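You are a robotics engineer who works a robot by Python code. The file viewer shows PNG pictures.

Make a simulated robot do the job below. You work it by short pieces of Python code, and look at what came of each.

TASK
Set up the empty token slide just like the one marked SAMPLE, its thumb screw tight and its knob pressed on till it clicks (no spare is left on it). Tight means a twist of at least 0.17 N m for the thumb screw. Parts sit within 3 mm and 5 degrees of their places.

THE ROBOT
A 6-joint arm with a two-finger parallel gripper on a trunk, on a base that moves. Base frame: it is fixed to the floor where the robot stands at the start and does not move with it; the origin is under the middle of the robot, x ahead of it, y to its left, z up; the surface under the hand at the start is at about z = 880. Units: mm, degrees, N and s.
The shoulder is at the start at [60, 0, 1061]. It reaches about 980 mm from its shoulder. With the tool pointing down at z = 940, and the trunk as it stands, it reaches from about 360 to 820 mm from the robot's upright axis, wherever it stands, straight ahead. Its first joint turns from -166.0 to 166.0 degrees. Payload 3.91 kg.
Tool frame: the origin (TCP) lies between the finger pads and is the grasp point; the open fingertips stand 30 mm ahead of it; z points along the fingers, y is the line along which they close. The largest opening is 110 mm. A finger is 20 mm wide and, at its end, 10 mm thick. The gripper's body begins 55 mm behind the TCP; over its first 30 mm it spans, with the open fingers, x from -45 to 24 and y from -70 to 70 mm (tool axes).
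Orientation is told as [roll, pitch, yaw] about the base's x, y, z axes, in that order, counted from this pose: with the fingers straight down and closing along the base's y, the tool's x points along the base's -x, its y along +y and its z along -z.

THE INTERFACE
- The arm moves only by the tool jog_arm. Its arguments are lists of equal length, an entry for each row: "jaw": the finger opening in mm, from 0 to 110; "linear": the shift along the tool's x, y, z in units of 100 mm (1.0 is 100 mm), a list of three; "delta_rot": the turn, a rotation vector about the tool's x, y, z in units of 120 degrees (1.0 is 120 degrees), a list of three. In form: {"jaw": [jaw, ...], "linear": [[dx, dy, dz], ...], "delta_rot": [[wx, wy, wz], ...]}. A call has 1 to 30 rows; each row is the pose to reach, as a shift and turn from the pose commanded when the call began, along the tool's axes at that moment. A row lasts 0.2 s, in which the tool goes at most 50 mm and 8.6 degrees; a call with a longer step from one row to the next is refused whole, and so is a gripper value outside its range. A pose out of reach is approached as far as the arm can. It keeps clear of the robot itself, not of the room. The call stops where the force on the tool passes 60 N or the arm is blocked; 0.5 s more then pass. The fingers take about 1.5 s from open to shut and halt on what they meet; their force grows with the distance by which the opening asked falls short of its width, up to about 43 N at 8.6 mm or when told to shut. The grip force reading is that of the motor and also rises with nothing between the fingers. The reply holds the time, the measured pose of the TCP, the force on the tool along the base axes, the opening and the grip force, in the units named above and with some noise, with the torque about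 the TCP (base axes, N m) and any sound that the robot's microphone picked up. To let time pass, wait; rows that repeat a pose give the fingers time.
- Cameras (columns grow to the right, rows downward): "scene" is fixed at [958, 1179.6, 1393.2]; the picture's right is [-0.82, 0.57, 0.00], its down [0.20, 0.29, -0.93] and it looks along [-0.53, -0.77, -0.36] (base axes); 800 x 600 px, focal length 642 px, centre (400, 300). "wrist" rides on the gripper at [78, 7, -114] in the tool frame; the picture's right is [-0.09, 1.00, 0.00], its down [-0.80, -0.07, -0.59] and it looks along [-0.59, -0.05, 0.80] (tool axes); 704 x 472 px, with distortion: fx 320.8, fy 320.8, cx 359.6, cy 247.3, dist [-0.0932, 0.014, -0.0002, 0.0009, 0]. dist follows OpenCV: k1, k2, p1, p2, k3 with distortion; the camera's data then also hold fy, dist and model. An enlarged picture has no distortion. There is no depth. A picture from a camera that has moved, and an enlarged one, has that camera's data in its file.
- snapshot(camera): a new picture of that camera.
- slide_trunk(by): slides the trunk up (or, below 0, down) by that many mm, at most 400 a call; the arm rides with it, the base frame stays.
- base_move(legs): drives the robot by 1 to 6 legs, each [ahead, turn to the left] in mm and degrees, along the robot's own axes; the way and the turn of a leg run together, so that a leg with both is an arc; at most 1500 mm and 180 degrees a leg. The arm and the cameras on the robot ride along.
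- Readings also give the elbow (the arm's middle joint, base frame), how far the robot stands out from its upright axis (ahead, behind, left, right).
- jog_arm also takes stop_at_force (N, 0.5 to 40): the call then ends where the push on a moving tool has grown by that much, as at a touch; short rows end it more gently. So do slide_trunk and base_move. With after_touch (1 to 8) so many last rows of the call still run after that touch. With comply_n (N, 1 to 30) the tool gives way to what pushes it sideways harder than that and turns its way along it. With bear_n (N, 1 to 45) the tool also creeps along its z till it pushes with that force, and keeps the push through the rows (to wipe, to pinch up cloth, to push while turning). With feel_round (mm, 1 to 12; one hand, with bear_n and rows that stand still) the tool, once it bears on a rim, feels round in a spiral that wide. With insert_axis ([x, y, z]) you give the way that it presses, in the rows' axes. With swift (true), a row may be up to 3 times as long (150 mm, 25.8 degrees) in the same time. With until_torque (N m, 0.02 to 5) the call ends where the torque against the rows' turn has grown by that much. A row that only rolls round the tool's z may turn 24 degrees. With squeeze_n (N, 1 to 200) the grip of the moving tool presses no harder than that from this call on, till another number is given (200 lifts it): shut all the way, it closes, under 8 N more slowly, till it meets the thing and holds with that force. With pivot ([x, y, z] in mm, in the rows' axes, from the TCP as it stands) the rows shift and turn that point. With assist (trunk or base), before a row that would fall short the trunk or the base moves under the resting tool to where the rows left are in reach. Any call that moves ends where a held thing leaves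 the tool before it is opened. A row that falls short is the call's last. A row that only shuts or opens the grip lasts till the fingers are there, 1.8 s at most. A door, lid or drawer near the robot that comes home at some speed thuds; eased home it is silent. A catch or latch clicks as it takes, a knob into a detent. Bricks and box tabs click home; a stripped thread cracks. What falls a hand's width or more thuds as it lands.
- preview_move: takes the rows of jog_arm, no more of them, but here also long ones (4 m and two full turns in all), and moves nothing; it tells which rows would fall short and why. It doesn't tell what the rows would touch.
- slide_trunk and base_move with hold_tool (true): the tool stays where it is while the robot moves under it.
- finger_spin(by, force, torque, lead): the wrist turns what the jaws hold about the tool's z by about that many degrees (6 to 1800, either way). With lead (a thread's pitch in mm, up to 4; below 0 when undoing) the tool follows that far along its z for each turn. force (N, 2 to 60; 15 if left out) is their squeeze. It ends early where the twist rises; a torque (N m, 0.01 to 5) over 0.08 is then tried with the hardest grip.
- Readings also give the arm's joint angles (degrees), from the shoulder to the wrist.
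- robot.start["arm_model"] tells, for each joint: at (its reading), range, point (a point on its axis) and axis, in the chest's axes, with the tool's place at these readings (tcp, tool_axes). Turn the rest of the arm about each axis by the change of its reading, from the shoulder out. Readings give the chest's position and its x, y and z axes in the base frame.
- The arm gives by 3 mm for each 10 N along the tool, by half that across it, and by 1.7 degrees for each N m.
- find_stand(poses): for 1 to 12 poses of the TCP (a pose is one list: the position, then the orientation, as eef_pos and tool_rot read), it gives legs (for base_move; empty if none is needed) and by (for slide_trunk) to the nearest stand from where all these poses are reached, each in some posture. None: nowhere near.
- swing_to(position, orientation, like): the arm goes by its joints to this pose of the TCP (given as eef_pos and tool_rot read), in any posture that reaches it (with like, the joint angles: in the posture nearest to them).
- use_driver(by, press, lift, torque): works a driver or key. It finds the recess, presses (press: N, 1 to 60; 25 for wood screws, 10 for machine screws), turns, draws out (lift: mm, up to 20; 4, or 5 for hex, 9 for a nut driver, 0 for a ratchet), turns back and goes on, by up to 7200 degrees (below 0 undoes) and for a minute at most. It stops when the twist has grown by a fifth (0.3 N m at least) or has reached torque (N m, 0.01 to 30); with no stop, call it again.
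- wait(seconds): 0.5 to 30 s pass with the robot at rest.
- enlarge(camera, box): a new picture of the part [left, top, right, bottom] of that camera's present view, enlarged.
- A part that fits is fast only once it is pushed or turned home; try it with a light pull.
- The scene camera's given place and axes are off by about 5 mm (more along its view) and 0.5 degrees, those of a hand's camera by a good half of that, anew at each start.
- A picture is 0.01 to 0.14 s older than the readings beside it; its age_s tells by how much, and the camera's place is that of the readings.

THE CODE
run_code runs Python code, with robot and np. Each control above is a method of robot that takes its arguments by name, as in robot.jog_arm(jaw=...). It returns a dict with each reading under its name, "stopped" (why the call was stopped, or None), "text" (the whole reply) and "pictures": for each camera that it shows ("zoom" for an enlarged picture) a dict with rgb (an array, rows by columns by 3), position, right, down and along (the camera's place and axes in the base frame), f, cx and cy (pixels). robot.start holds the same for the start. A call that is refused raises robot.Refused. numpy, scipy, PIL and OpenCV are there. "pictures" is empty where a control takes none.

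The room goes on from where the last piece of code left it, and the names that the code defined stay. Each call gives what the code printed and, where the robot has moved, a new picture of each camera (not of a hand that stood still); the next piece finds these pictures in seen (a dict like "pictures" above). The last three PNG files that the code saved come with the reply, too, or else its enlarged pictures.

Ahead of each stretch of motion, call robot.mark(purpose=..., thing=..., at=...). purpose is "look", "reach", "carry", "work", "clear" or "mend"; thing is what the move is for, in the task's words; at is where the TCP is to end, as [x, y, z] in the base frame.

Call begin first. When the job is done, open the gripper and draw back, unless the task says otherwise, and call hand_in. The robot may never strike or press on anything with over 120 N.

Request:
begin()

```text
The code runs in /workdir/runs/start0.
time: 0.0
eef_pos: [313.3, 292.5, 1124.7]
tool_rot: [0.0, 0.0, 0.0]
force: [0.6, 0.0, 0.6]
moment: [0.02, 0.0, 0.01]
finger_gap: 110.0
gripper_force: 0.0
joint angles: [-49.2, 0.3, 0.0, 116.2, 0.0, 63.6, 49.2]
elbow: [87.3, 30.0, 1458.4]
trunk travel left (down, up): [-486.0, 124.0]
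robot x, y, heading: [-2.5, -1.1, -0.2]
stands out: [369.0, 260.0, 363.0, 263.0]
chest position: [0.2, 0.3, 1061.4]
chest axes: [[1.0, 0.0, 0.0], [0.0, 1.0, -0.0001], [0.0, 0.0001, 1.0]]
at 0 s; pictures: scene, wrist
```

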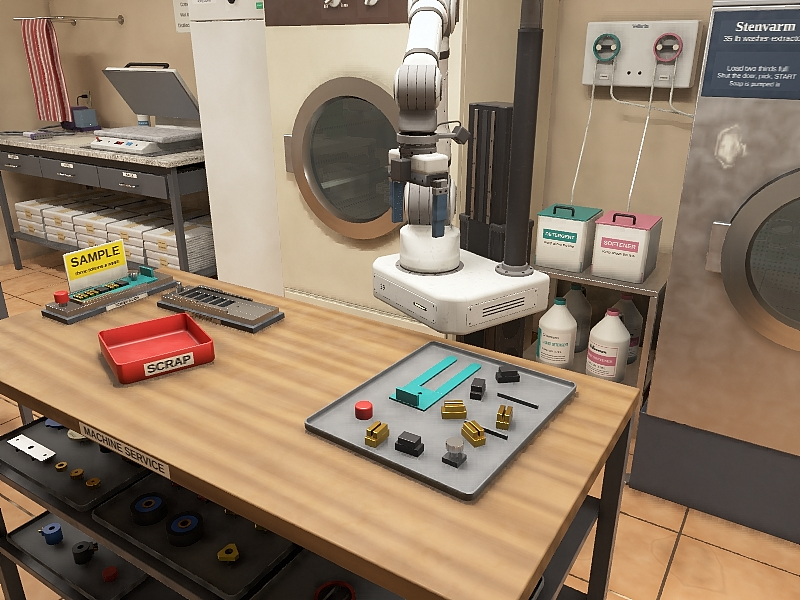

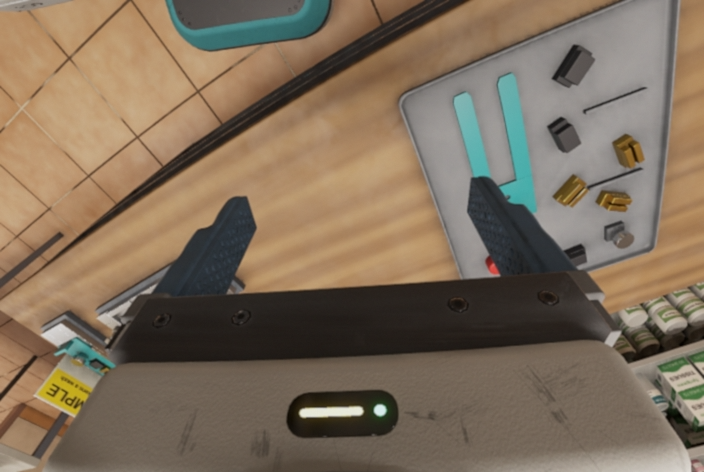

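```python
print(robot.start.keys())
print(robot.start['arm_model'])
from PIL import Image
def save(p,name):
    Image.fromarray(p['rgb']).save(name)
Z={}
for n,b in [('a',[30,225,190,345]),('b',[150,260,300,350]),('c',[340,340,560,490])]:
    r=robot.enlarge(camera='scene',box=b)
    p=r['pictures']['zoom']; Z[n]=p
    print({k:v for k,v in p.items() if k!='rgb'},p['rgb'].shape)
    save(p,n+'.png')
```

```text
dict_keys(['stopped', 'text', 'time', 'eef_pos', 'tool_rot', 'force', 'moment', 'finger_gap', 'gripper_force', 'joint angles', 'elbow', 'trunk travel left (down, up)', 'robot x, y, heading', 'stands out', 'chest position', 'chest axes', 'pictures', 'arm_model'])
{'at': [-49.16, 0.26, 0.0, 116.19, 0.0, 63.56, 49.16], 'range': [[-164.0, 164.0], [-84.0, 118.0], [0.0, 0.0], [2.0, 147.0], [-164.0, 164.0], [-115.0, 115.0], [-172.0, 172.0]], 'point': [[60.0, 0.0, -159.8], [60.0, -0.1, 0.2], [60.3, 0.4, 120.2], [85.9, 29.9, 400.0], [166.2, 122.8, 381.1], [313.5, 293.3, 269.0], [313.5, 293.3, 199.0]], 'axis': [[0.0, 0.0001, -1.0], [-0.7565, 0.6539, 0.0], [0.0, 0.0, 0.0], [-0.7565, 0.6539, 0.0], [0.5855, 0.6774, -0.4454], [-0.7566, 0.6539, 0.0], [-0.0001, -0.0001, -1.0]], 'slides': [False, False, False, False, False, False, False], 'tcp': [313.5, 293.2, 64.0], 'tool_axes': [[-1.0, 0.0, 0.0001], [0.0, 1.0, -0.0001], [-0.0001, -0.0001, -1.0]]}
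{'position': array([ 958. , 1179.6, 1393.2]), 'right': array([-0.8225,  0.5688,  0.    ]), 'down': array([ 0.2036,  0.2945, -0.9337]), 'along': array([-0.5311, -0.7679, -0.358 ]), 'f': 3208.8, 'cx': 1850.0, 'cy': 375.0, 'age_s': 0.025} (600, 800, 3)
{'position': array([ 958. , 1179.6, 1393.2]), 'right': array([-0.8225,  0.5688,  0.    ]), 'down': array([ 0.2036,  0.2945, -0.9337]), 'along': array([-0.5311, -0.7679, -0.358 ]), 'f': 3422.7, 'cx': 1333.3, 'cy': 273.3, 'age_s': 0.025} (600, 800, 3)
{'position': array([ 958. , 1179.6, 1393.2]), 'right': array([-0.8225,  0.5688,  0.    ]), 'down': array([ 0.2036,  0.2945, -0.9337]), 'along': array([-0.5311, -0.7679, -0.358 ]), 'f': 2333.6, 'cx': 218.2, 'cy': -118.2, 'age_s': 0.025} (600, 800, 3)
at 0 s; pictures: a.png, b.png, c.png
```

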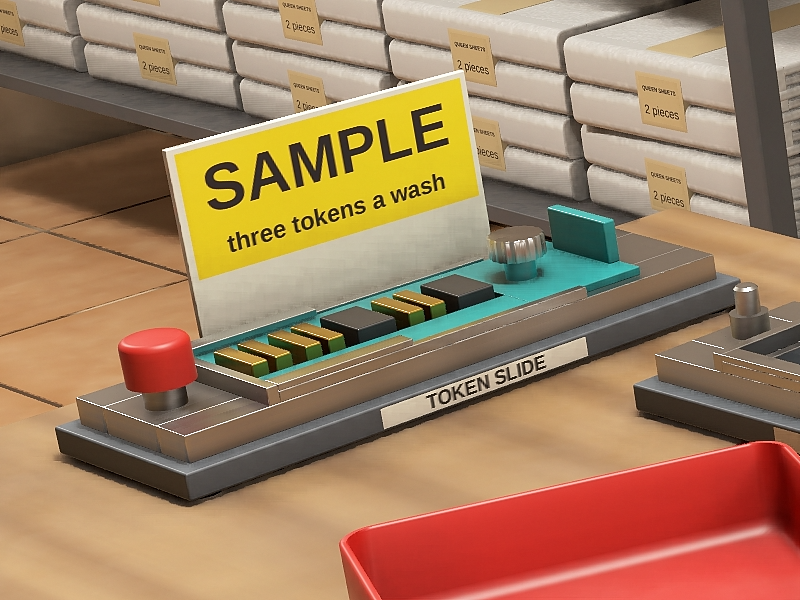

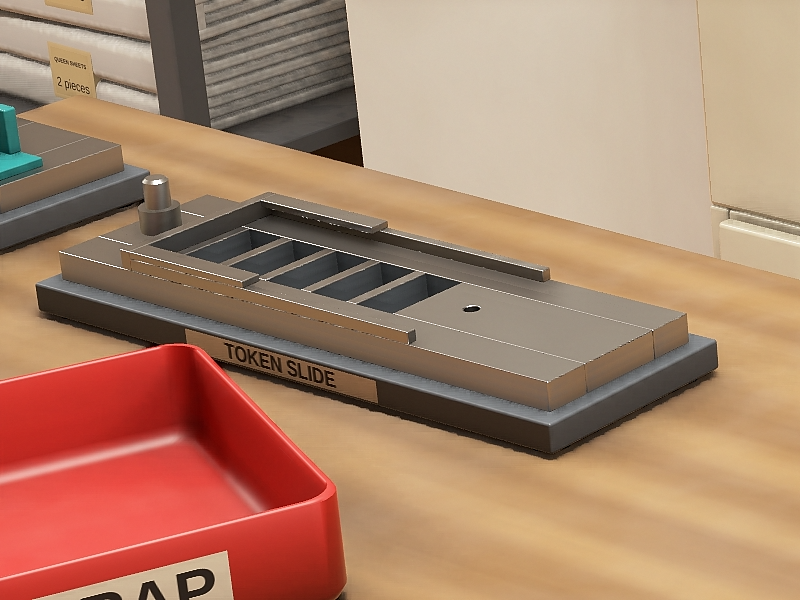

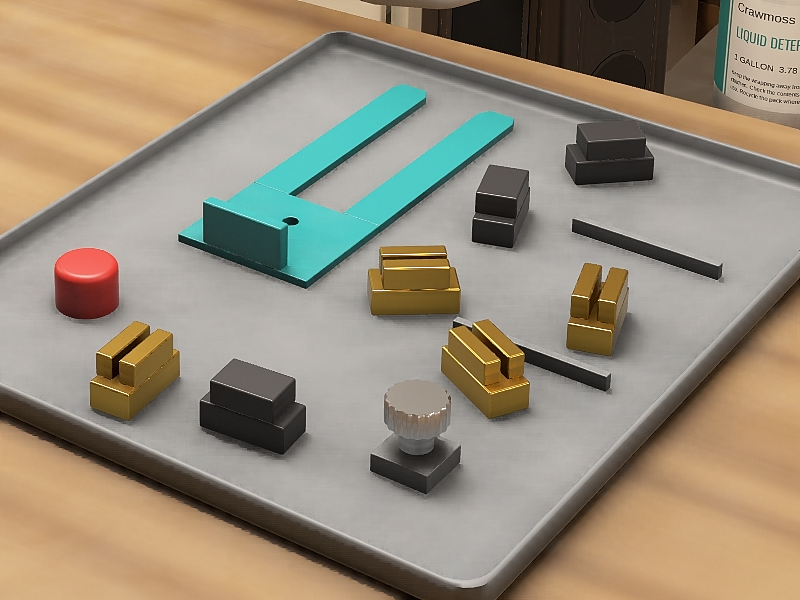

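```python
def zoom(cam,b,n):
    r=robot.enlarge(camera=cam,box=b)
    p=r['pictures']['zoom']; Z[n]=p
    save(p,n+'.png'); return p
zoom('scene',[60,268,130,320],'a2')
zoom('scene',[100,250,170,302],'a3')
zoom('scene',[430,380,530,455],'c2')
```

```text
at 0 s; pictures: a2.png, a3.png, c2.png
```

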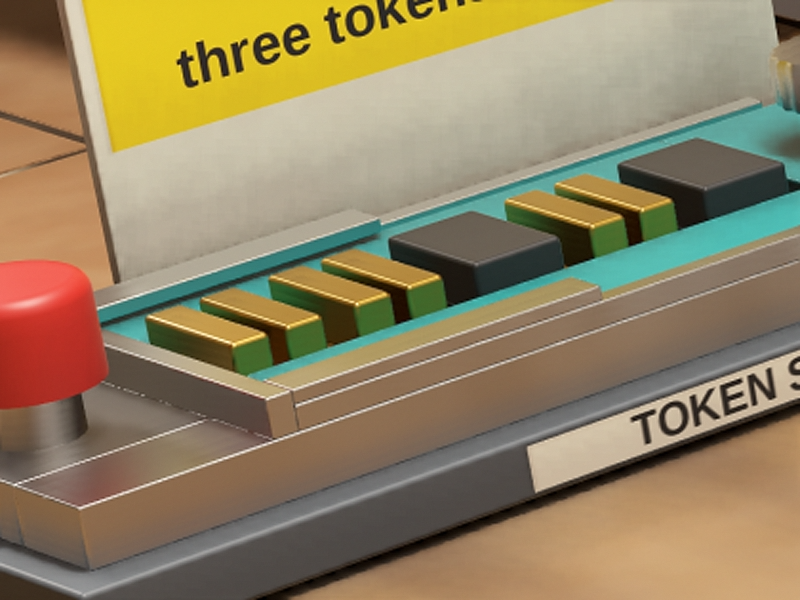

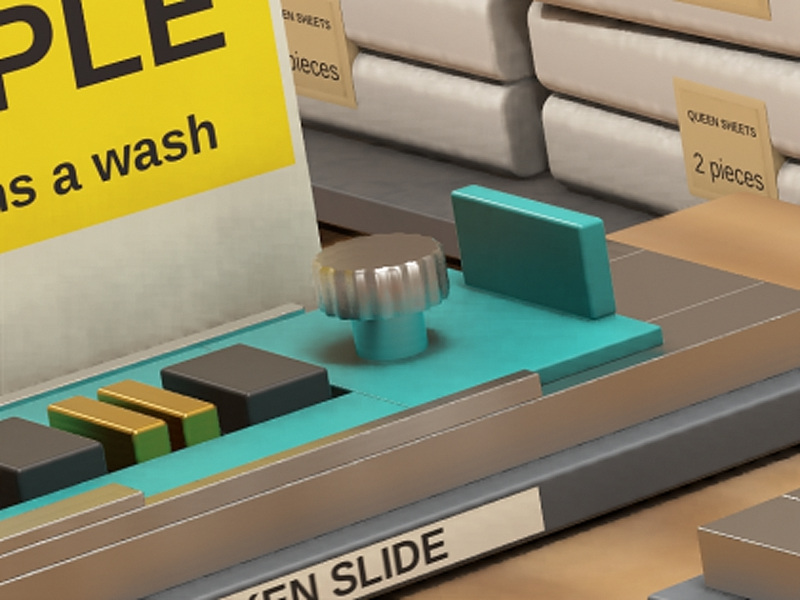

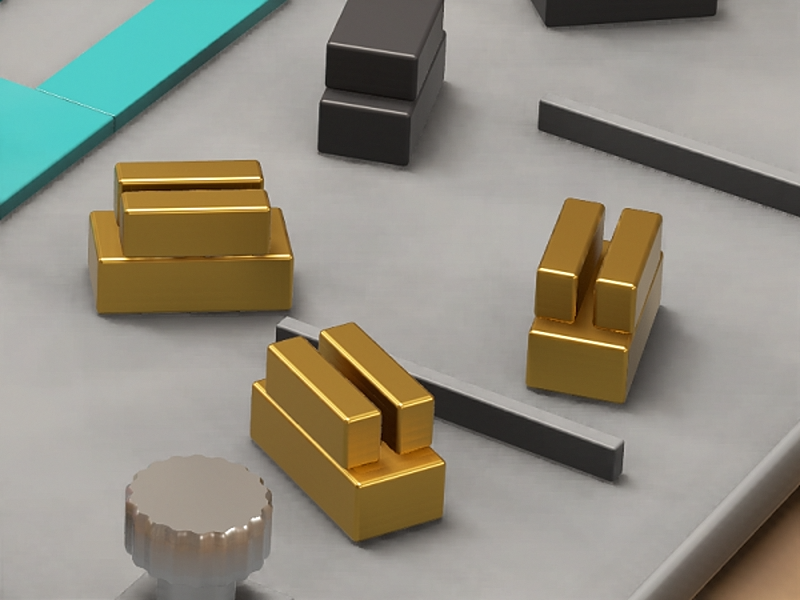

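```python
zoom('wrist',[530,110,690,270],'w1')
zoom('wrist',[430,30,670,220],'w2')
zoom('scene',[345,390,445,465],'c3')
for n in ['w1','w2']: print({k:v for k,v in Z[n].items() if k!='rgb'},Z[n]['rgb'].shape)
print({k:v for k,v in robot.start['pictures']['wrist'].items() if k!='rgb'})
```

```text
{'position': array([ 236.6,  301.7, 1237.8]), 'right': array([ 9.000e-02,  9.959e-01, -7.000e-04]), 'down': array([ 0.8009, -0.072 ,  0.5943]), 'along': array([ 0.5919, -0.054 , -0.8043]), 'f': 847.7, 'cx': -368.6, 'cy': 406.9, 'age_s': 0.035} (474, 704, 3)
{'position': array([ 236.6,  301.7, 1237.8]), 'right': array([ 9.000e-02,  9.959e-01, -7.000e-04]), 'down': array([ 0.8009, -0.072 ,  0.5943]), 'along': array([ 0.5919, -0.054 , -0.8043]), 'f': 692.7, 'cx': -104.7, 'cy': 532.8, 'age_s': 0.035} (474, 704, 3)
{'position': array([ 236.6,  301.7, 1237.8]), 'right': array([ 9.000e-02,  9.959e-01, -7.000e-04]), 'down': array([ 0.8009, -0.072 ,  0.5943]), 'along': array([ 0.5919, -0.054 , -0.8043]), 'f': 320.8, 'cx': 359.6, 'cy': 247.3, 'fy': 320.8, 'dist': array([-0.0932,  0.014 , -0.0002,  0.0009,  0.    ]), 'model': 'radial', 'age_s': 0.035}
at 0 s; pictures: w1.png, w2.png, c3.png
```

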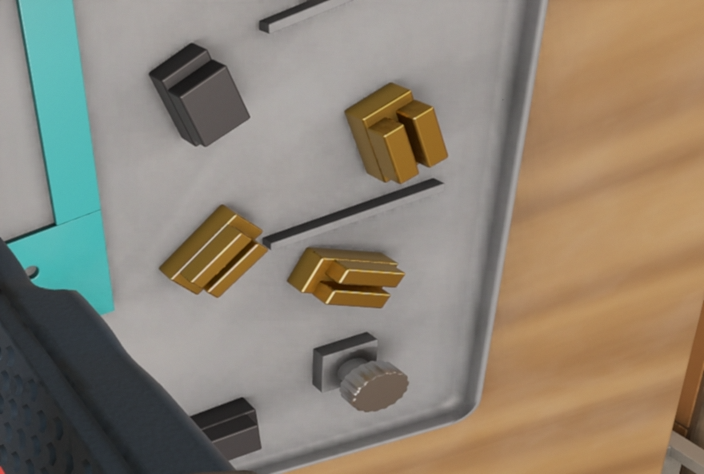

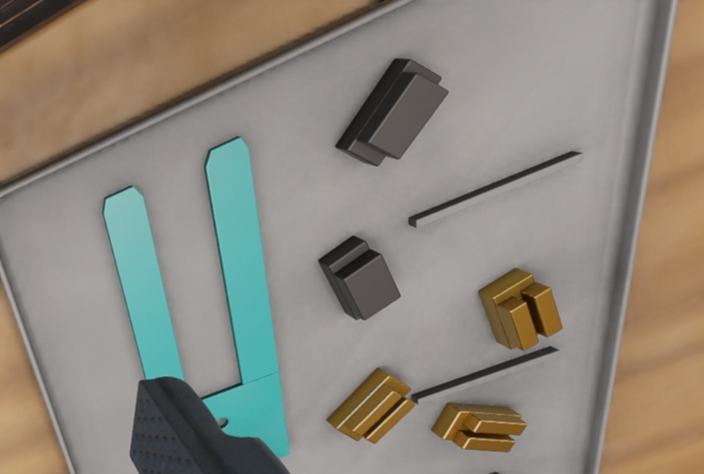

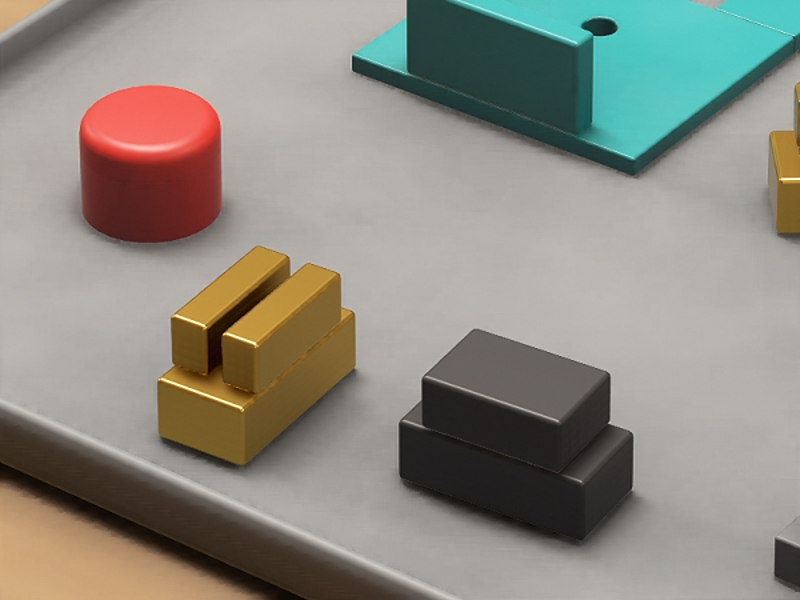

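```python
import cv2
from scipy.spatial.transform import Rotation as Rot
np.set_printoptions(precision=2,suppress=True,linewidth=160)
def ray(p,u,v):
    if 'dist' in p and p.get('dist') is not None:
        K=np.array([[p['f'],0,p['cx']],[0,p.get('fy',p['f']),p['cy']],[0,0,1]])
        xy=cv2.undistortPointsIter(np.array([[[u,v]]],float),K,np.array(p['dist']),None,None,(3,50,1e-9))[0,0]
    else: xy=((u-p['cx'])/p['f'],(v-p['cy'])/p['f'])
    d=np.array(p['along'])+xy[0]*np.array(p['right'])+xy[1]*np.array(p['down'])
    return np.array(p['position'],float),d/np.linalg.norm(d)
def onz(p,u,v,z):
    o,d=ray(p,u,v); return o+d*(z-o[2])/d[2]
def tri(*obs):
    A=np.zeros((3,3));b=np.zeros(3);R=[]
    for p,u,v in obs:
        o,d=ray(p,u,v);M=np.eye(3)-np.outer(d,d);A+=M;b+=M@o;R.append((o,M))
    X=np.linalg.solve(A,b)
    return X,[round(float(np.linalg.norm(M@(X-o))),2) for o,M in R]
def proj(p,X):
    X=np.atleast_2d(X)-np.array(p['position'])
    x=X@np.array(p['right']);y=X@np.array(p['down']);z=X@np.array(p['along'])
    x=x/z;y=y/z
    if p.get('dist') is not None:
        k1,k2,p1,p2,k3=p['dist'];r2=x*x+y*y;s=1+k1*r2+k2*r2*r2+k3*r2**3
        x,y=x*s+2*p1*x*y+p2*(r2+2*x*x),y*s+p1*(r2+2*y*y)+2*p2*x*y
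    return np.c_[p['cx']+p['f']*x,p['cy']+p.get('fy',p['f'])*y]
print('hole fork',tri((Z['c'],290.5,220),(Z['w2'],222,422)))
print('screw top',tri((Z['c'],417,396),(Z['w1'],380,392)))
print('fork seam R',tri((Z['c'],383,226),(Z['w2'],277,372)))
print('bar1 end',tri((Z['c'],720,264),(Z['w2'],579,154)))
print('bar2 end',tri((Z['c'],608,375),(Z['w2'],555,349)))
b=Z['b']
for n,(u,v) in dict(near=(553,455),right=(718,368),left=(38,309)).items(): print(n,onz(b,u,v,880))
a=Z['a']
for n,(u,v) in dict(near=(190,502),right=(740,305),left=(59,452)).items(): print(n,onz(a,u,v,880))
S=robot.start['pictures']['scene']
for n,(u,v) in dict(tc=(640,389),tf=(165,267),tl=(0,322),tn=(0,380),tn2=(400,597),tr=(520,597),scrapA=(122,386),scrapB=(214,362),trayA=(470,500),trayB=(305,425),trayC=(577,388),trayD=(432,343)).items(): print(n,onz(S,u,v,880))
```

```text
hole fork (array([427.67, 464.99, 895.9 ]), [1.6, 1.6])
screw top (array([491.85, 627.02, 918.68]), [2.66, 2.66])
fork seam R (array([399.21, 489.86, 895.35]), [3.73, 3.73])
bar1 end (array([307.04, 597.92, 896.37]), [4.26, 4.26])
bar2 end (array([400.02, 630.1 , 894.69]), [3.49, 3.49])
near [538.97  69.08 880.  ]
right [453.13  27.07 880.  ]
left [ 654.18 -188.17  880.  ]
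near [ 831.26 -185.41  880.  ]
right [ 576.45 -296.45  880.  ]
left [ 867.43 -275.13  880.  ]
tc [104.8 638.1 880. ]
tf [ 560.   -461.55  880.  ]
tl [ 942.87 -284.06  880.  ]
tn [965.46   5.07 880.  ]
tn2 [674.22 769.33 880.  ]
tr [574.33 838.41 880.  ]
scrapA [801.26 144.08 880.  ]
scrapB [645.34 144.16 880.  ]
trayA [517.24 693.98 880.  ]
trayB [606.55 424.1  880.  ]
trayC [187.16 577.04 880.  ]
trayD [276.51 301.23 880.  ]
at 0 s; pictures: none, as the robot has not moved
```

```python
from scipy.optimize import least_squares
def Rz(a):
    a=np.radians(a);return np.array([[np.cos(a),-np.sin(a),0],[np.sin(a),np.cos(a),0],[0,0,1]])
# black insert in c3
p=Z['c3']
def model(q,z0):
    x,y,a,L,W,H,l,w,h=q
    P=np.array([[l/2,w/2,h],[-l/2,w/2,h],[-l/2,-w/2,h],[l/2,-w/2,h],[L/2,W/2,H],[-L/2,W/2,H],[-L/2,-W/2,H],[L/2,W/2,0],[-L/2,W/2,0],[-L/2,-W/2,0]])
    return P@Rz(a).T+[x,y,z0]
uv=np.array([(421,377),(561,422),(611,372),(475,327),(398,421),(584,482),(634,430),(399,479),(584,543),(633,489)])
for z0 in (883,890):
    s=least_squares(lambda q:(proj(p,model(q,z0))-uv).ravel(),[535,575,-65,36,19,12,26,18,22])
    print(z0,s.x,np.abs(s.fun).max())
p=Z['b']
for zt in (880,886):
  # heights along the near corner
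  c=onz(p,553,455,zt)
  def hgt(p,base,u,v):
    s=least_squares(lambda h:(proj(p,base+[0,0,h[0]])[0]-[u,v]),[10]);return s.x[0]
  h1=hgt(p,c,551,425);print('plinth',h1)
  c2=onz(p,549,411,zt+h1);h2=hgt(p,c2,548,381);print('body',h2)
  zb=zt+h1+h2
  pts=dict(b1=(548,381),b2=(686,313),b3=(59,252),b4=(207,195),hole=(472,308),p5a=(459,281),p5b=(403,307),p1a=(246,227),rail1=(411,345),rail2=(546,282),pin=(160,230))
  W={k:onz(p,*v,zb) for k,v in pts.items()}
  ax=W['b3']-W['b1'];ax/=np.linalg.norm(ax);ay=np.cross([0,0,1],ax)
  print(np.degrees(np.arctan2(ax[1],ax[0])))
  for k,v in W.items(): print(k,v,round((v-W['hole'])@ax,1),round((v-W['hole'])@ay,1))
p=Z['c']
for n,(u,v),h in [('gA',(135,342),22),('kA',(253,379),22),('gB',(415,257),22),('gC',(487,342),22),('gD',(600,281),22),('kB',(503,181),22),('kC',(611,130),22),('knob',(86,264),20),('screw',(417,396),32)]:
    print(n,onz(p,u,v,886+h))
```

```text
883 [519.95 569.14 -65.01  36.34  17.87  11.91  27.09  17.88  22.16] 0.9647301097965055
890 [525.96 577.52 -65.01  35.84  17.62  11.75  26.71  17.63  21.85] 0.9647301513307411
plinth 11.973339652639584
body 11.95156398545831
-65.38697566444915
b1 [533.65  56.59 903.92] -76.4 39.9
b2 [462.94  22.77 903.92] -75.1 -38.5
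b3 [ 643.83 -183.94  903.92] 188.2 39.9
b4 [ 572.7  -218.3   903.92] 189.8 -39.1
hole [529.18 -29.45 903.92] 0.0 0.0
p5a [522.47 -60.27 903.92] 25.2 -18.9
p5b [550.88 -45.74 903.92] 23.8 12.9
p1a [ 571.86 -169.89  903.92] 145.4 -19.7
rail1 [562.5   -6.14 903.92] -7.3 40.0
rail2 [494.5  -39.59 903.92] -5.2 -35.8
pin [ 602.23 -186.53  903.92] 173.2 1.0
plinth 11.833355239767451
body 11.811834129385389
-65.38697566444915
b1 [538.61  69.72 909.65] -75.5 39.4
b2 [468.73  36.29 909.65] -74.2 -38.0
b3 [ 647.51 -168.    909.65] 186.0 39.4
b4 [ 577.21 -201.96  909.65] 187.6 -38.6
hole [534.2  -15.32 909.65] 0.0 0.0
p5a [527.57 -45.78 909.65] 24.9 -18.7
p5b [555.64 -31.42 909.65] 23.6 12.8
p1a [ 576.38 -154.11  909.65] 143.7 -19.5
rail1 [567.12   7.72 909.65] -7.2 39.5
rail2 [499.92 -25.34 909.65] -5.2 -35.3
pin [ 606.39 -170.56  909.65] 171.2 1.0
gA [544.85 526.17 908.  ]
kA [522.41 572.66 908.  ]
gB [415.88 537.36 908.  ]
gC [433.82 602.96 908.  ]
gD [366.79 594.37 908.  ]
kB [343.14 508.52 908.  ]
kC [270.59 499.68 908.  ]
knob [527.79 462.62 906.  ]
screw [489.06 627.85 918.  ]
at 0 s; pictures: none, as the robot has not moved
```

```python
def head(p,a,b,z):
    A=onz(p,*a,z);B=onz(p,*b,z);d=B-A
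    return round(np.degrees(np.arctan2(d[1],d[0]))%180,1),round(np.linalg.norm(d),1)
print('gA',head(Z['c3'],(244,466),(356,369),886))
print('gB',head(Z['c2'],(97,313),(294,309),886))
print('gC',head(Z['c2'],(251,440),(358,542),886))
print('gD',head(Z['c2'],(636,282),(663,212),908))
print('kB',head(Z['c'],(517,197),(529,169),908))
print('kC',head(Z['c'],(572,184),(653,180),886))
print('fork',head(Z['c'],(305,282),(514,120),890),head(Z['c'],(305,282),(179,236),890))
print('tab',head(Z['c'],(203,202),(281,229),908))
R0=np.diag([-1.,1,-1])
def Rtool(rpy): return Rot.from_euler('xyz',rpy,degrees=True).as_matrix()@R0
def rpy_of(R): return Rot.from_matrix(R@R0.T).as_euler('xyz',degrees=True)
rs=[robot.snapshot(camera='wrist') for i in range(6)]
print(rs[0].keys())
print(rs[0]['text'])
for r in rs: print(r.get('eef_pos'),r.get('tool_rot'),r['pictures']['wrist']['position'],r['pictures']['wrist']['along']*100)
print(robot.find_stand(poses=[[545,526,928,0,0,-60],[489,628,935,0,0,0],[600,-185,940,0,0,-66],[522,572,928,0,0,25],[520,10,945,0,0,24]]))
```

```text
gA (np.float64(23.3), np.float64(35.5))
gB (np.float64(147.5), np.float64(36.8))
gC (np.float64(81.5), np.float64(35.4))
gD (np.float64(35.4), np.float64(26.1))
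kB (np.float64(37.2), np.float64(26.8))
kC (np.float64(151.1), np.float64(37.6))
fork (np.float64(20.2), np.float64(181.8)) (np.float64(109.5), np.float64(65.4))
tab (np.float64(110.0), np.float64(40.2))
dict_keys(['stopped', 'text', 'taken', 'pictures'])
taken
None None [ 236.6  301.7 1237.8] [ 59.19  -5.4  -80.43]
None None [ 236.6  301.7 1237.8] [ 59.19  -5.4  -80.43]
None None [ 236.6  301.7 1237.8] [ 59.19  -5.4  -80.43]
None None [ 236.6  301.7 1237.8] [ 59.19  -5.4  -80.43]
None None [ 236.6  301.7 1237.8] [ 59.19  -5.4  -80.43]
None None [ 236.6  301.7 1237.8] [ 59.19  -5.4  -80.43]
{'stopped': None, 'text': 'legs: [[0.0, -90.0], [-150.0, 0.0], [0.0, 105.0]]\nby: 0.0', 'legs': [[0.0, -90.0], [-150.0, 0.0], [0.0, 105.0]], 'by': 0.0, 'pictures': {}}
at 0 s; pictures: scene, wrist
```

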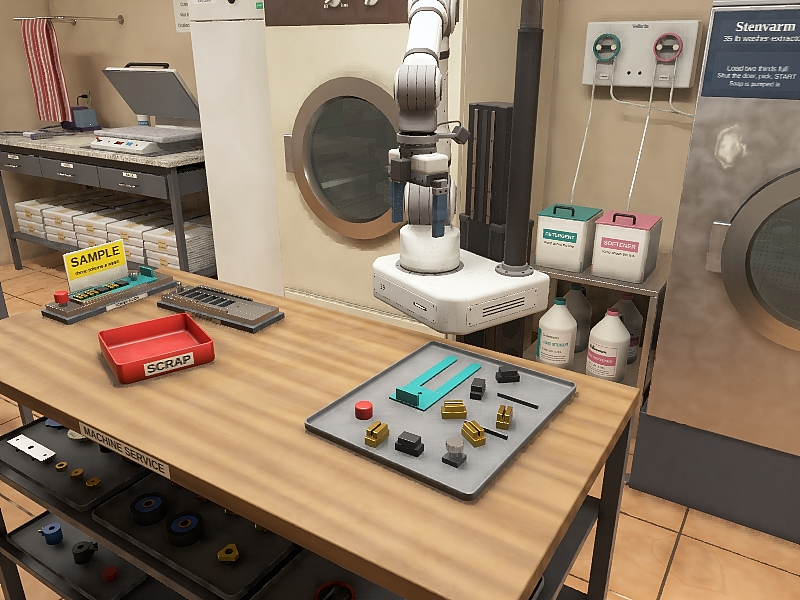

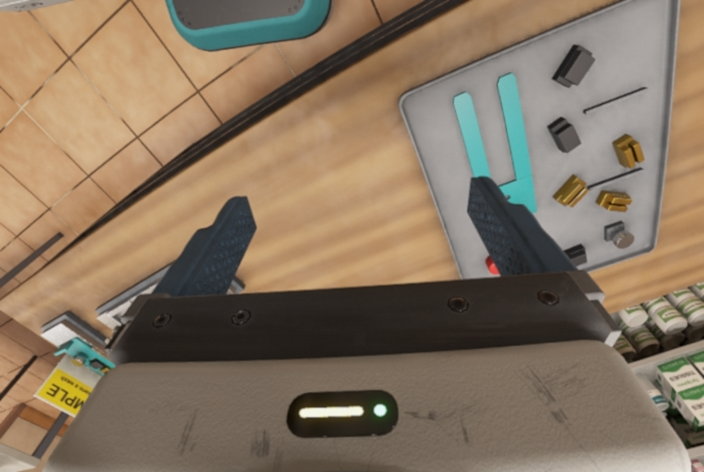

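```python
CP=np.array([313.5,293.0,1125.0]);CR=Rtool([0,0,0])
def rel(P,R):
    return list(CR.T@(np.array(P,float)-CP)/100),list(Rot.from_matrix(CR.T@R).as_rotvec(degrees=True)/120)
for q in [[545,526,928,0,0,-66],[489,628,935,0,0,0],[489,628,1010,0,0,0],[600,-185,940,0,0,-66],[522,572,928,0,0,25],[522,572,1030,0,0,25],[520,10,945,0,0,24],[470,130,945,0,0,24]]:
    l,w=rel(q[:3],Rtool(q[3:]))
    print(q,robot.preview_move(jaw=[50],linear=[l],delta_rot=[w])['text'],'|',robot.find_stand(poses=[q])['text'])
```

```text
[545, 526, 928, 0, 0, -66] every row is in reach | legs: [[0.0, -90.0], [-150.0, 0.0], [0.0, 105.0]]
by: 0.0
[489, 628, 935, 0, 0, 0] every row is in reach | legs: [[0.0, -90.0], [-150.0, 0.0], [0.0, 105.0]]
by: 0.0
[489, 628, 1010, 0, 0, 0] every row is in reach | legs: [[0.0, -76.0], [-309.2, 0.0], [0.0, 91.0]]
by: 0.0
[600, -185, 940, 0, 0, -66] every row is in reach | legs: []
by: 0.0
[522, 572, 928, 0, 0, 25] every row is in reach | legs: [[0.0, -90.0], [-150.0, 0.0], [0.0, 105.0]]
by: 0.0
[522, 572, 1030, 0, 0, 25] every row is in reach | legs: [[0.0, -90.0], [-150.0, 0.0], [0.0, 105.0]]
by: 100.0
[520, 10, 945, 0, 0, 24] every row is in reach | legs: []
by: 0.0
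[470, 130, 945, 0, 0, 24] every row is in reach | legs: []
by: 0.0
at 0 s; pictures: scene, wrist
```

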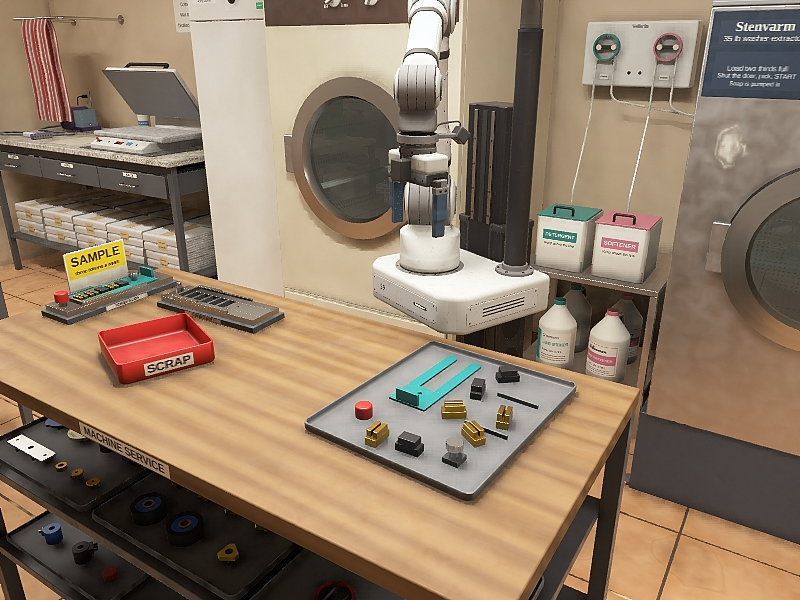

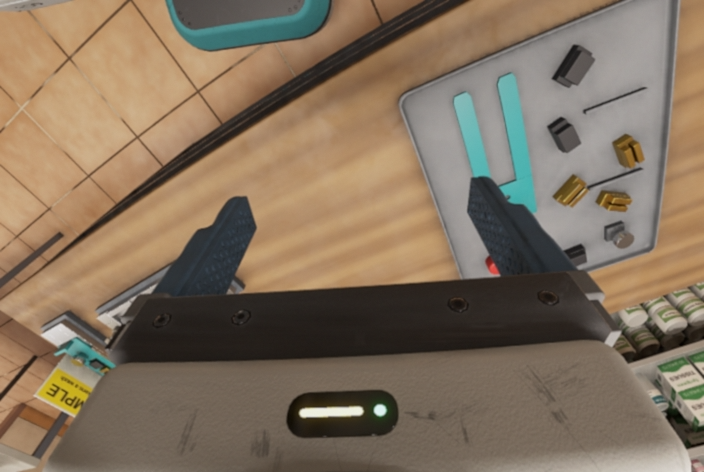

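```python
from scipy.spatial.transform import Slerp
from math import comb
JAW=110.;LAST=robot.start;LOG=[]
def show(r):
    print('t',r['time'],'pos',r['eef_pos'],'rot',r['tool_rot'],'F',r['force'],'M',r['moment'],'gap',r['finger_gap'],'gf',r['gripper_force'],'stop',r['stopped'])
    ex=[l for l in r['text'].split('\n') if not l.startswith(('time','eef_pos','tool_rot','force:','moment:','finger_gap','gripper_force','joint angles','elbow','trunk travel','robot x','stands out','chest'))]
    if ex: print('   ',ex)
def send(poses,jaws,**kw):
    global CP,CR,JAW,LAST
    L=[];W=[]
    for P,R in poses:
        l,w=rel(P,R);L.append([float(x) for x in l]);W.append([float(x) for x in w])
    r=robot.jog_arm(jaw=[float(j) for j in jaws],linear=L,delta_rot=W,**kw)
    LAST=r
    if r['stopped'] or any(k in kw for k in('bear_n','comply_n')):
        CP=np.array(r['eef_pos'],float)
        CR=Rtool(r['tool_rot']) if 'comply_n' in kw or np.abs(np.array(W)).max()>1e-4 else CR
    else: CP=np.array(poses[-1][0],float);CR=poses[-1][1]
    JAW=jaws[-1];LOG.append((CP.copy(),CR.copy(),{k:v for k,v in r.items() if k!='pictures'}))
    show(r);print('    cmd',CP,rpy_of(CR));return r
def plan(ctrl,R=None,jaw=None,v=44,wmax=8,rspan=(0,1),jspan=(0,.8),nmin=2):
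    C=np.array([CP]+[np.array(c,float) for c in ctrl]);n=len(C)-1
    t=np.linspace(0,1,400)
    B=sum(comb(n,i)*((1-t)**(n-i)*t**i)[:,None]*C[i] for i in range(n+1))
    s=np.r_[0,np.cumsum(np.linalg.norm(np.diff(B,axis=0),axis=1))]+t*1e-6
    R=CR if R is None else R;jaw=JAW if jaw is None else jaw
    sl=Slerp([0,1],Rot.from_matrix([CR,R]))
    for N in range(nmin,31):
        k=np.arange(N)+.5;ramp=min(3.,N/2)
        w=np.minimum(1,np.minimum(k,N-k)/ramp);u=np.cumsum(w)/w.sum()
        P=np.c_[[np.interp(u*s[-1],s,B[:,i]) for i in range(3)]].T
        ur=np.clip((u-rspan[0])/(rspan[1]-rspan[0]),0,1)
        ang=np.degrees(Rot.from_matrix(CR.T@R).magnitude())
        if np.linalg.norm(np.diff(np.r_[[CP],P],axis=0),axis=1).max()<=v and np.diff(np.r_[0,ur]).max()*ang<=wmax: break
    else: raise Exception('too long')
    uj=np.clip((u-jspan[0])/(jspan[1]-jspan[0]),0,1)
    return list(zip(P,sl(ur).as_matrix())),list(JAW+(jaw-JAW)*uj)
def go(ctrl,R=None,jaw=None,kw={},**k):
    return send(*plan(ctrl,R,jaw,**k),**kw)
V={}
def wz(b,n):
    p=zoom('wrist',b,n);p['eef']=np.array(LAST['eef_pos']);p['rot']=np.array(LAST['tool_rot']);p['gap']=LAST['finger_gap'];p['CP']=CP.copy();p['CR']=CR.copy();return p
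wz([190,170,310,250],'f0L');wz([430,155,550,235],'f0R');wz([540,125,660,205],'s0a');wz([540,175,660,255],'s0b');wz([535,40,685,160],'s0c');wz([430,55,580,155],'s0d')
robot.mark(purpose='reach',thing='gold token insert',at=[367,594,930])
r=go([[345,470,1110],[367,594,1060],[367,594,990]],Rtool([0,0,-54.6]),jaw=45)
wz([260,70,440,190],'v1a');wz([250,130,490,290],'v1b');wz([100,0,600,300],'v1c')
```

```text
t 2.9 pos [365.5, 592.5, 989.1] rot [-0.2, 0.1, -54.8] F [1.0, 0.1, 0.3] M [0.0, -0.01, -0.05] gap 45.4 gf 0.0 stop None
    ["joints allow a turn about the tool's z of: [50.0, -290.0]"]
    cmd [367. 594. 990.] [  0.    0.  -54.6]
at 3 s; pictures: scene, wrist, v1a.png, v1b.png, v1c.png
```

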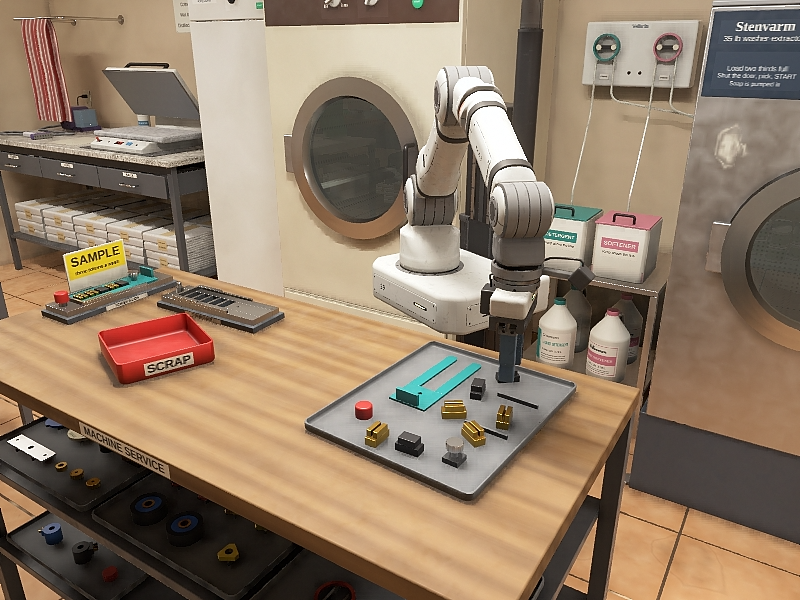

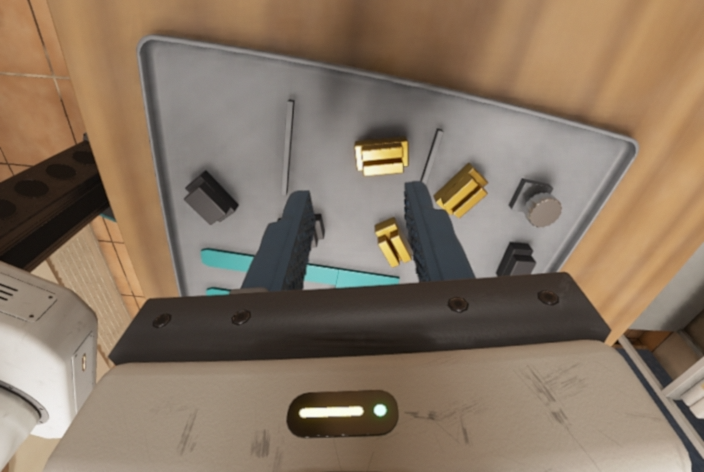

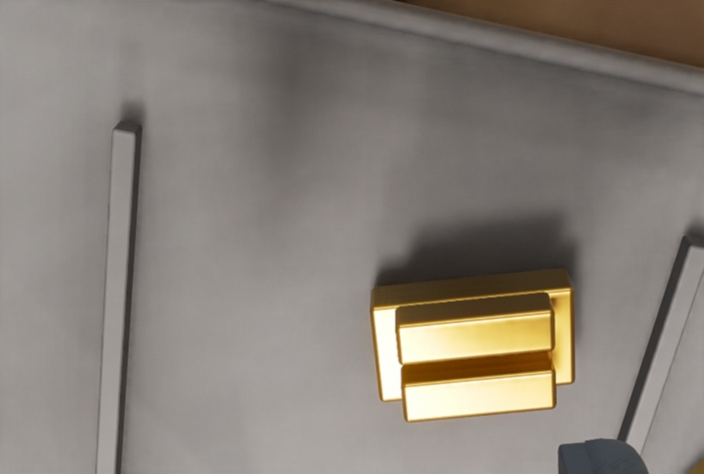

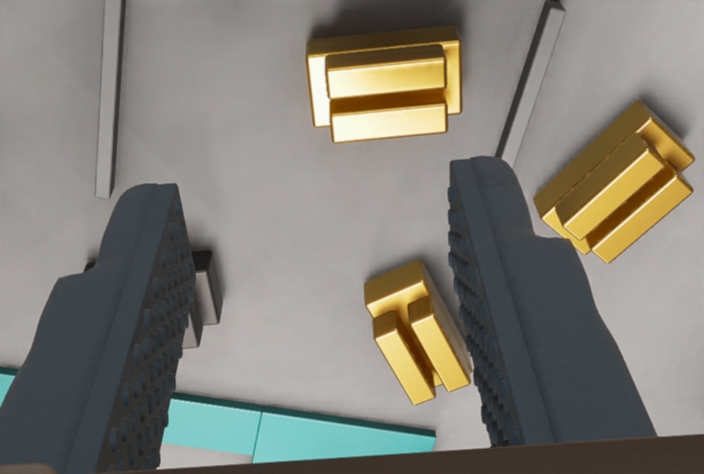

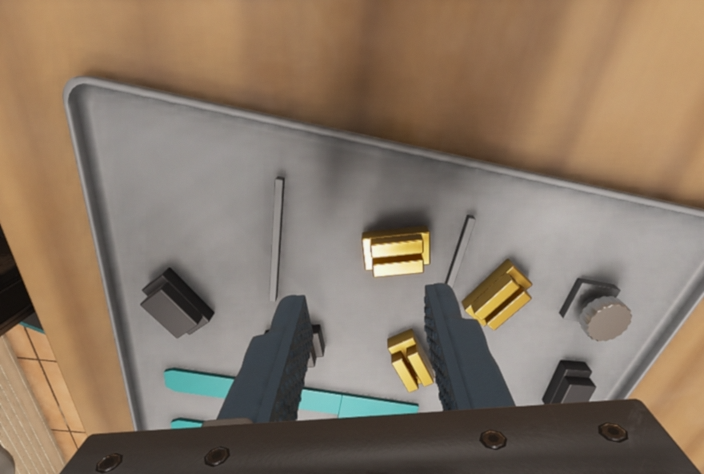

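```python
from PIL import ImageDraw
def grid(names,out,cols=2):
    ims=[Image.fromarray(Z[n]['rgb']) if isinstance(n,str) else n for n in names]
    w=max(i.width for i in ims);h=max(i.height for i in ims)
    G=Image.new('RGB',(w*cols,h*((len(ims)+cols-1)//cols)))
    for k,i in enumerate(ims): G.paste(i,((k%cols)*w,(k//cols)*h))
    G.save(out)
def draw(p,segs,col=(255,0,0),im=None):
    im=im or Image.fromarray(p['rgb']);d=ImageDraw.Draw(im)
    for s in segs:
        uv=proj(p,np.array(s,float));d.line([tuple(x) for x in uv],fill=col)
    return im
def fing(p):
    R=Rtool(p['rot']);g=p['gap']/2;out=[]
    for s in(1,-1):
        out.append(np.array([[10,s*g,0],[10,s*g,30],[10,s*(g+10),30],[-10,s*(g+10),30],[-10,s*g,30],[10,s*g,30],[-10,s*g,30],[-10,s*g,0]])@R.T+p['eef'])
    return out
for n in ['f0L','v1a']:
    p=Z[n];R=Rtool(p['rot']);print(n,R.T@(p['position']-p['eef']),R.T@p['right']*100,R.T@p['down']*100,R.T@p['along']*100)
wz([270,165,440,280],'f1')
q=zoom('scene',[440,330,574,430],'sf1');q.update({k:Z['f1'][k] for k in('eef','rot','gap')})
grid([draw(Z[n],fing(Z[n])) for n in['f0L','f0R','f1']],'g1.png')
draw(q,fing(q)).save('g2.png')
grid(['s0a','s0b','s0c','s0d'],'g3.png')
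```

```text
f0L [  76.7    9.2 -113.1] [-9.   99.59  0.07] [-80.09  -7.2  -59.43] [-59.19  -5.4   80.43]
v1a [  78.16    7.23 -114.49] [-8.75 99.62 -0.29] [-80.02  -7.21 -59.52] [-59.32  -4.98  80.34]
at 3 s; pictures: g1.png, g2.png, g3.png
```

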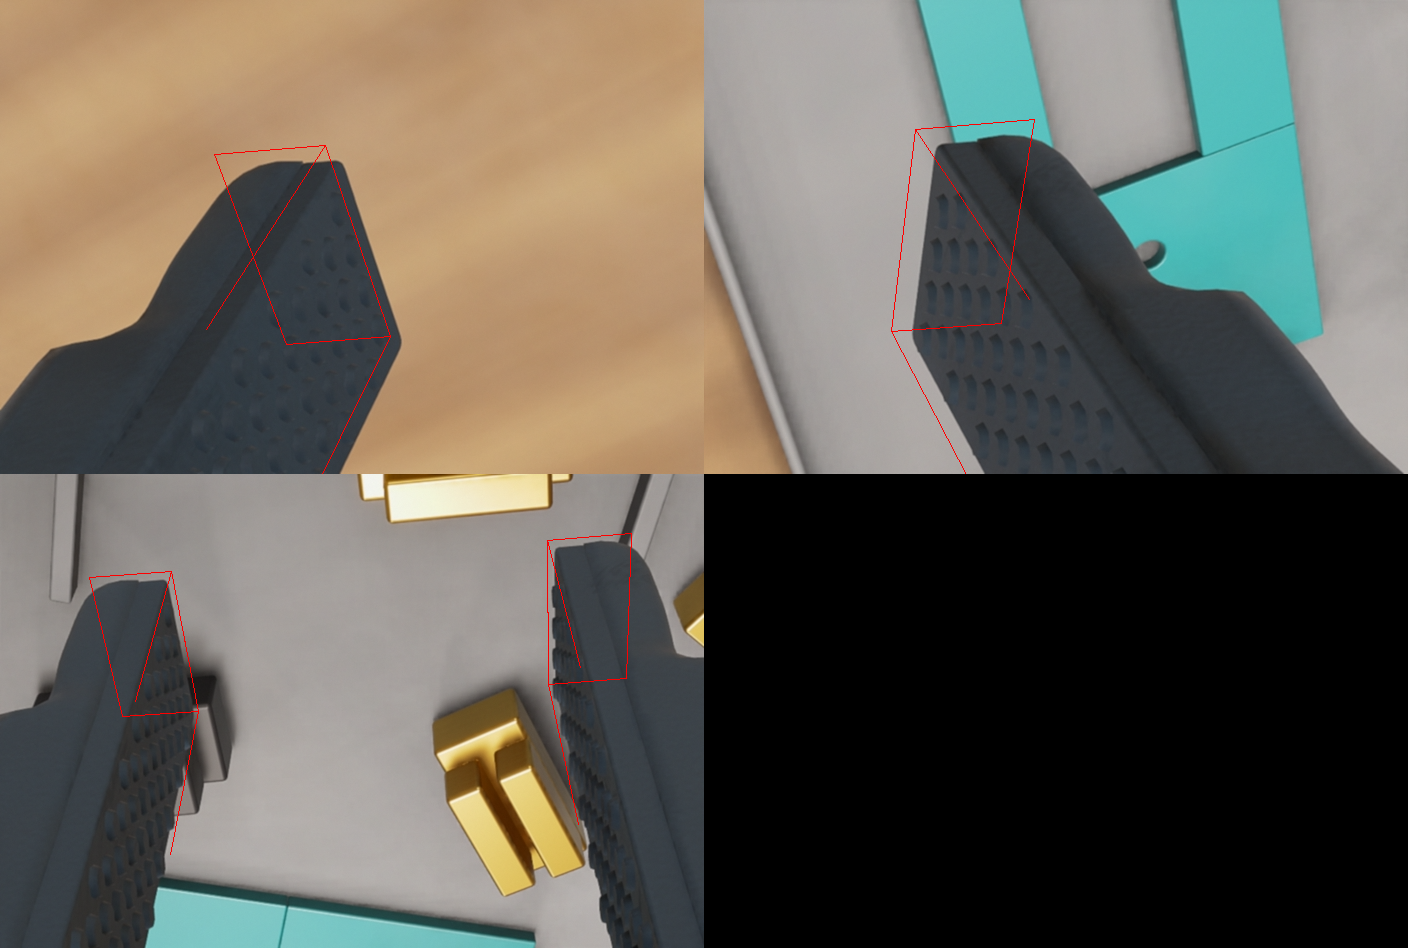

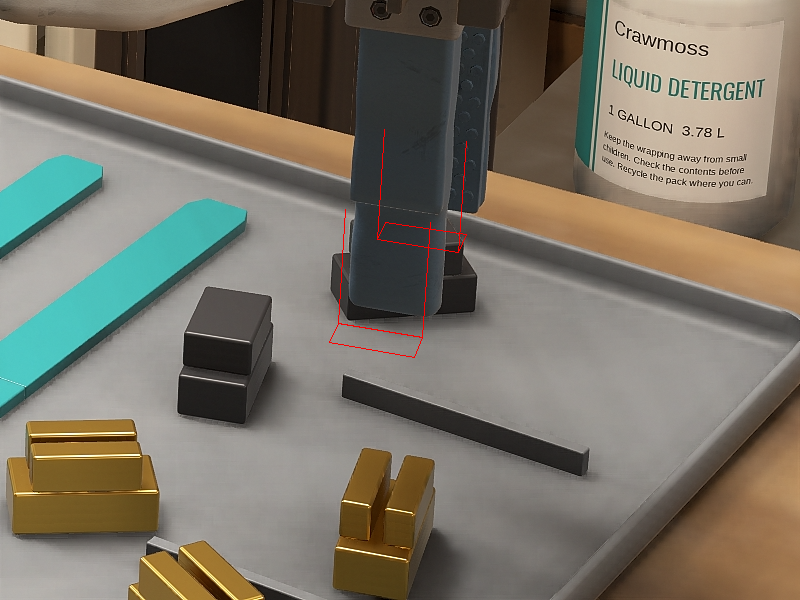

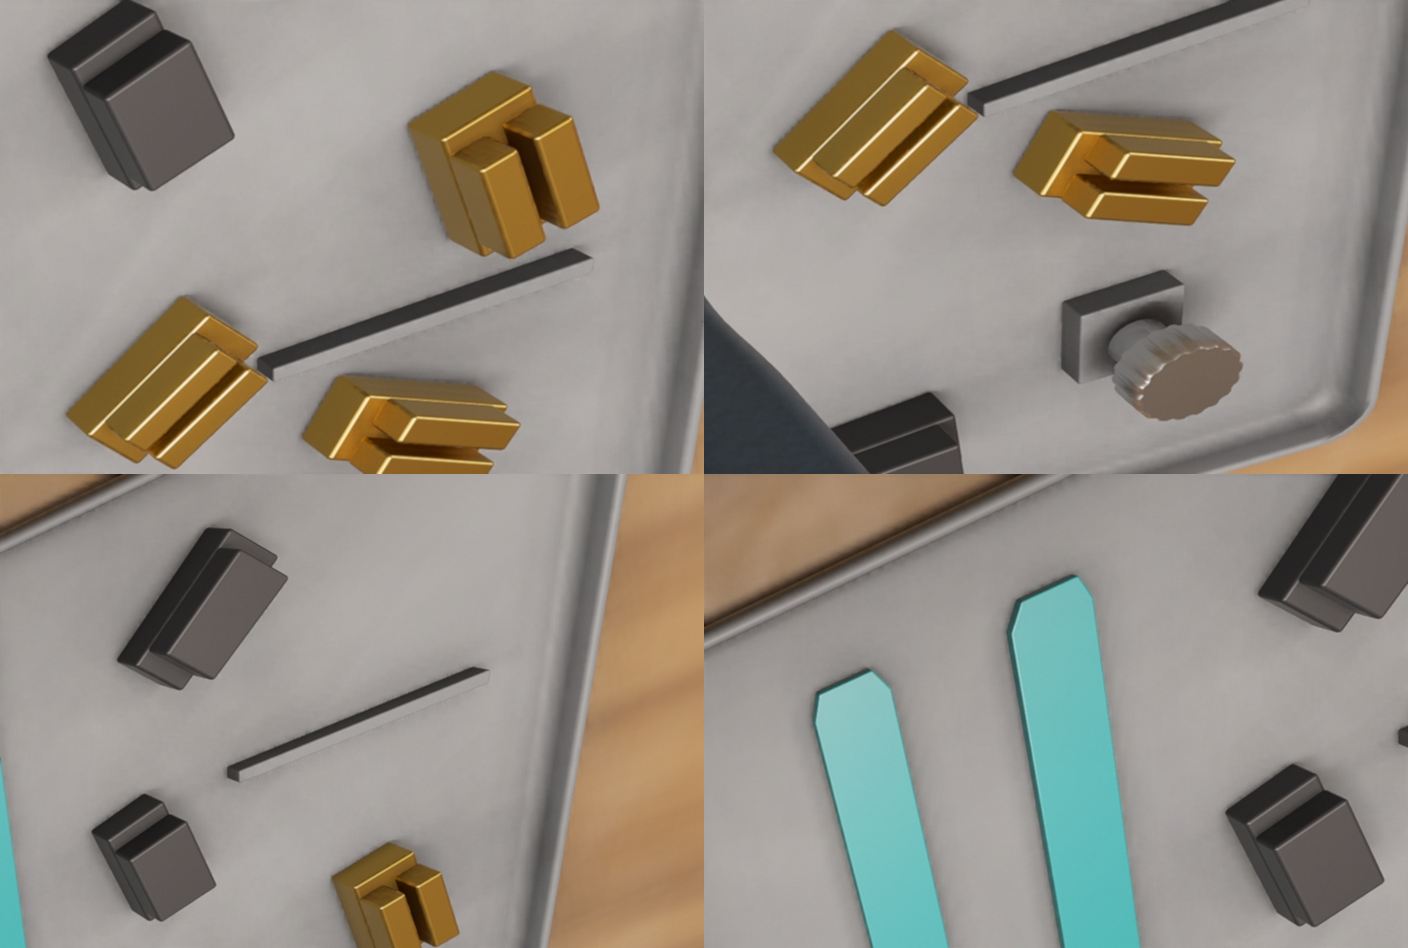

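```python
wz([165,155,345,276],'v1d');wz([420,150,580,280],'v1e');wz([330,115,450,195],'v1f')
grid(['v1d','v1e','v1f','v1a'],'g1.png')
print(LAST['text'])
for n in ['v1a','v1d']: print(Z[n]['position'],Z[n]['along']*100)
print(seen['wrist']['position'],seen['wrist']['along']*100)
AM=robot.start['arm_model']
def fk(r):
    P=np.array(AM['tcp']);R=np.array(AM['tool_axes']).T
    for i in range(6,-1,-1):
        ax=np.array(AM['axis'][i])
        if np.linalg.norm(ax)<.5: continue
        Q=Rot.from_rotvec(ax/np.linalg.norm(ax)*np.radians(r['joint angles'][i]-AM['at'][i])).as_matrix();o=np.array(AM['point'][i])
        P=o+Q@(P-o);R=Q@R
    C=np.array(r['chest axes']).T
    return C@P+r['chest position'],rpy_of(C@R)
print(fk(LAST))
```

```text
time: 2.9
eef_pos: [365.5, 592.5, 989.1]
tool_rot: [-0.2, 0.1, -54.8]
force: [1.0, 0.1, 0.3]
moment: [0.0, -0.01, -0.05]
finger_gap: 45.4
gripper_force: 0.0
joint angles: [-62.7, 46.0, 0.0, 68.0, 0.1, 66.0, 117.4]
elbow: [202.4, 281.0, 1310.5]
joints allow a turn about the tool's z of: [50.0, -290.0]
trunk travel left (down, up): [-486.0, 124.0]
robot x, y, heading: [-2.5, -1.1, -0.2]
stands out: [426.0, 260.0, 687.0, 263.0]
chest position: [0.3, 0.2, 1061.5]
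chest axes: [[1.0, -0.0001, -0.0001], [0.0001, 1.0, 0.0001], [0.0001, -0.0001, 1.0]]
[ 326.8  660.6 1103.7] [ 29.81 -51.39 -80.43]
[ 326.8  660.6 1103.7] [ 29.81 -51.39 -80.43]
[ 326.8  660.6 1103.7] [ 29.81 -51.39 -80.43]
(array([366.04, 593.27, 991.37]), array([ -0.04,   0.09, -54.75]))
at 3 s; pictures: v1e.png, v1f.png, g1.png
```

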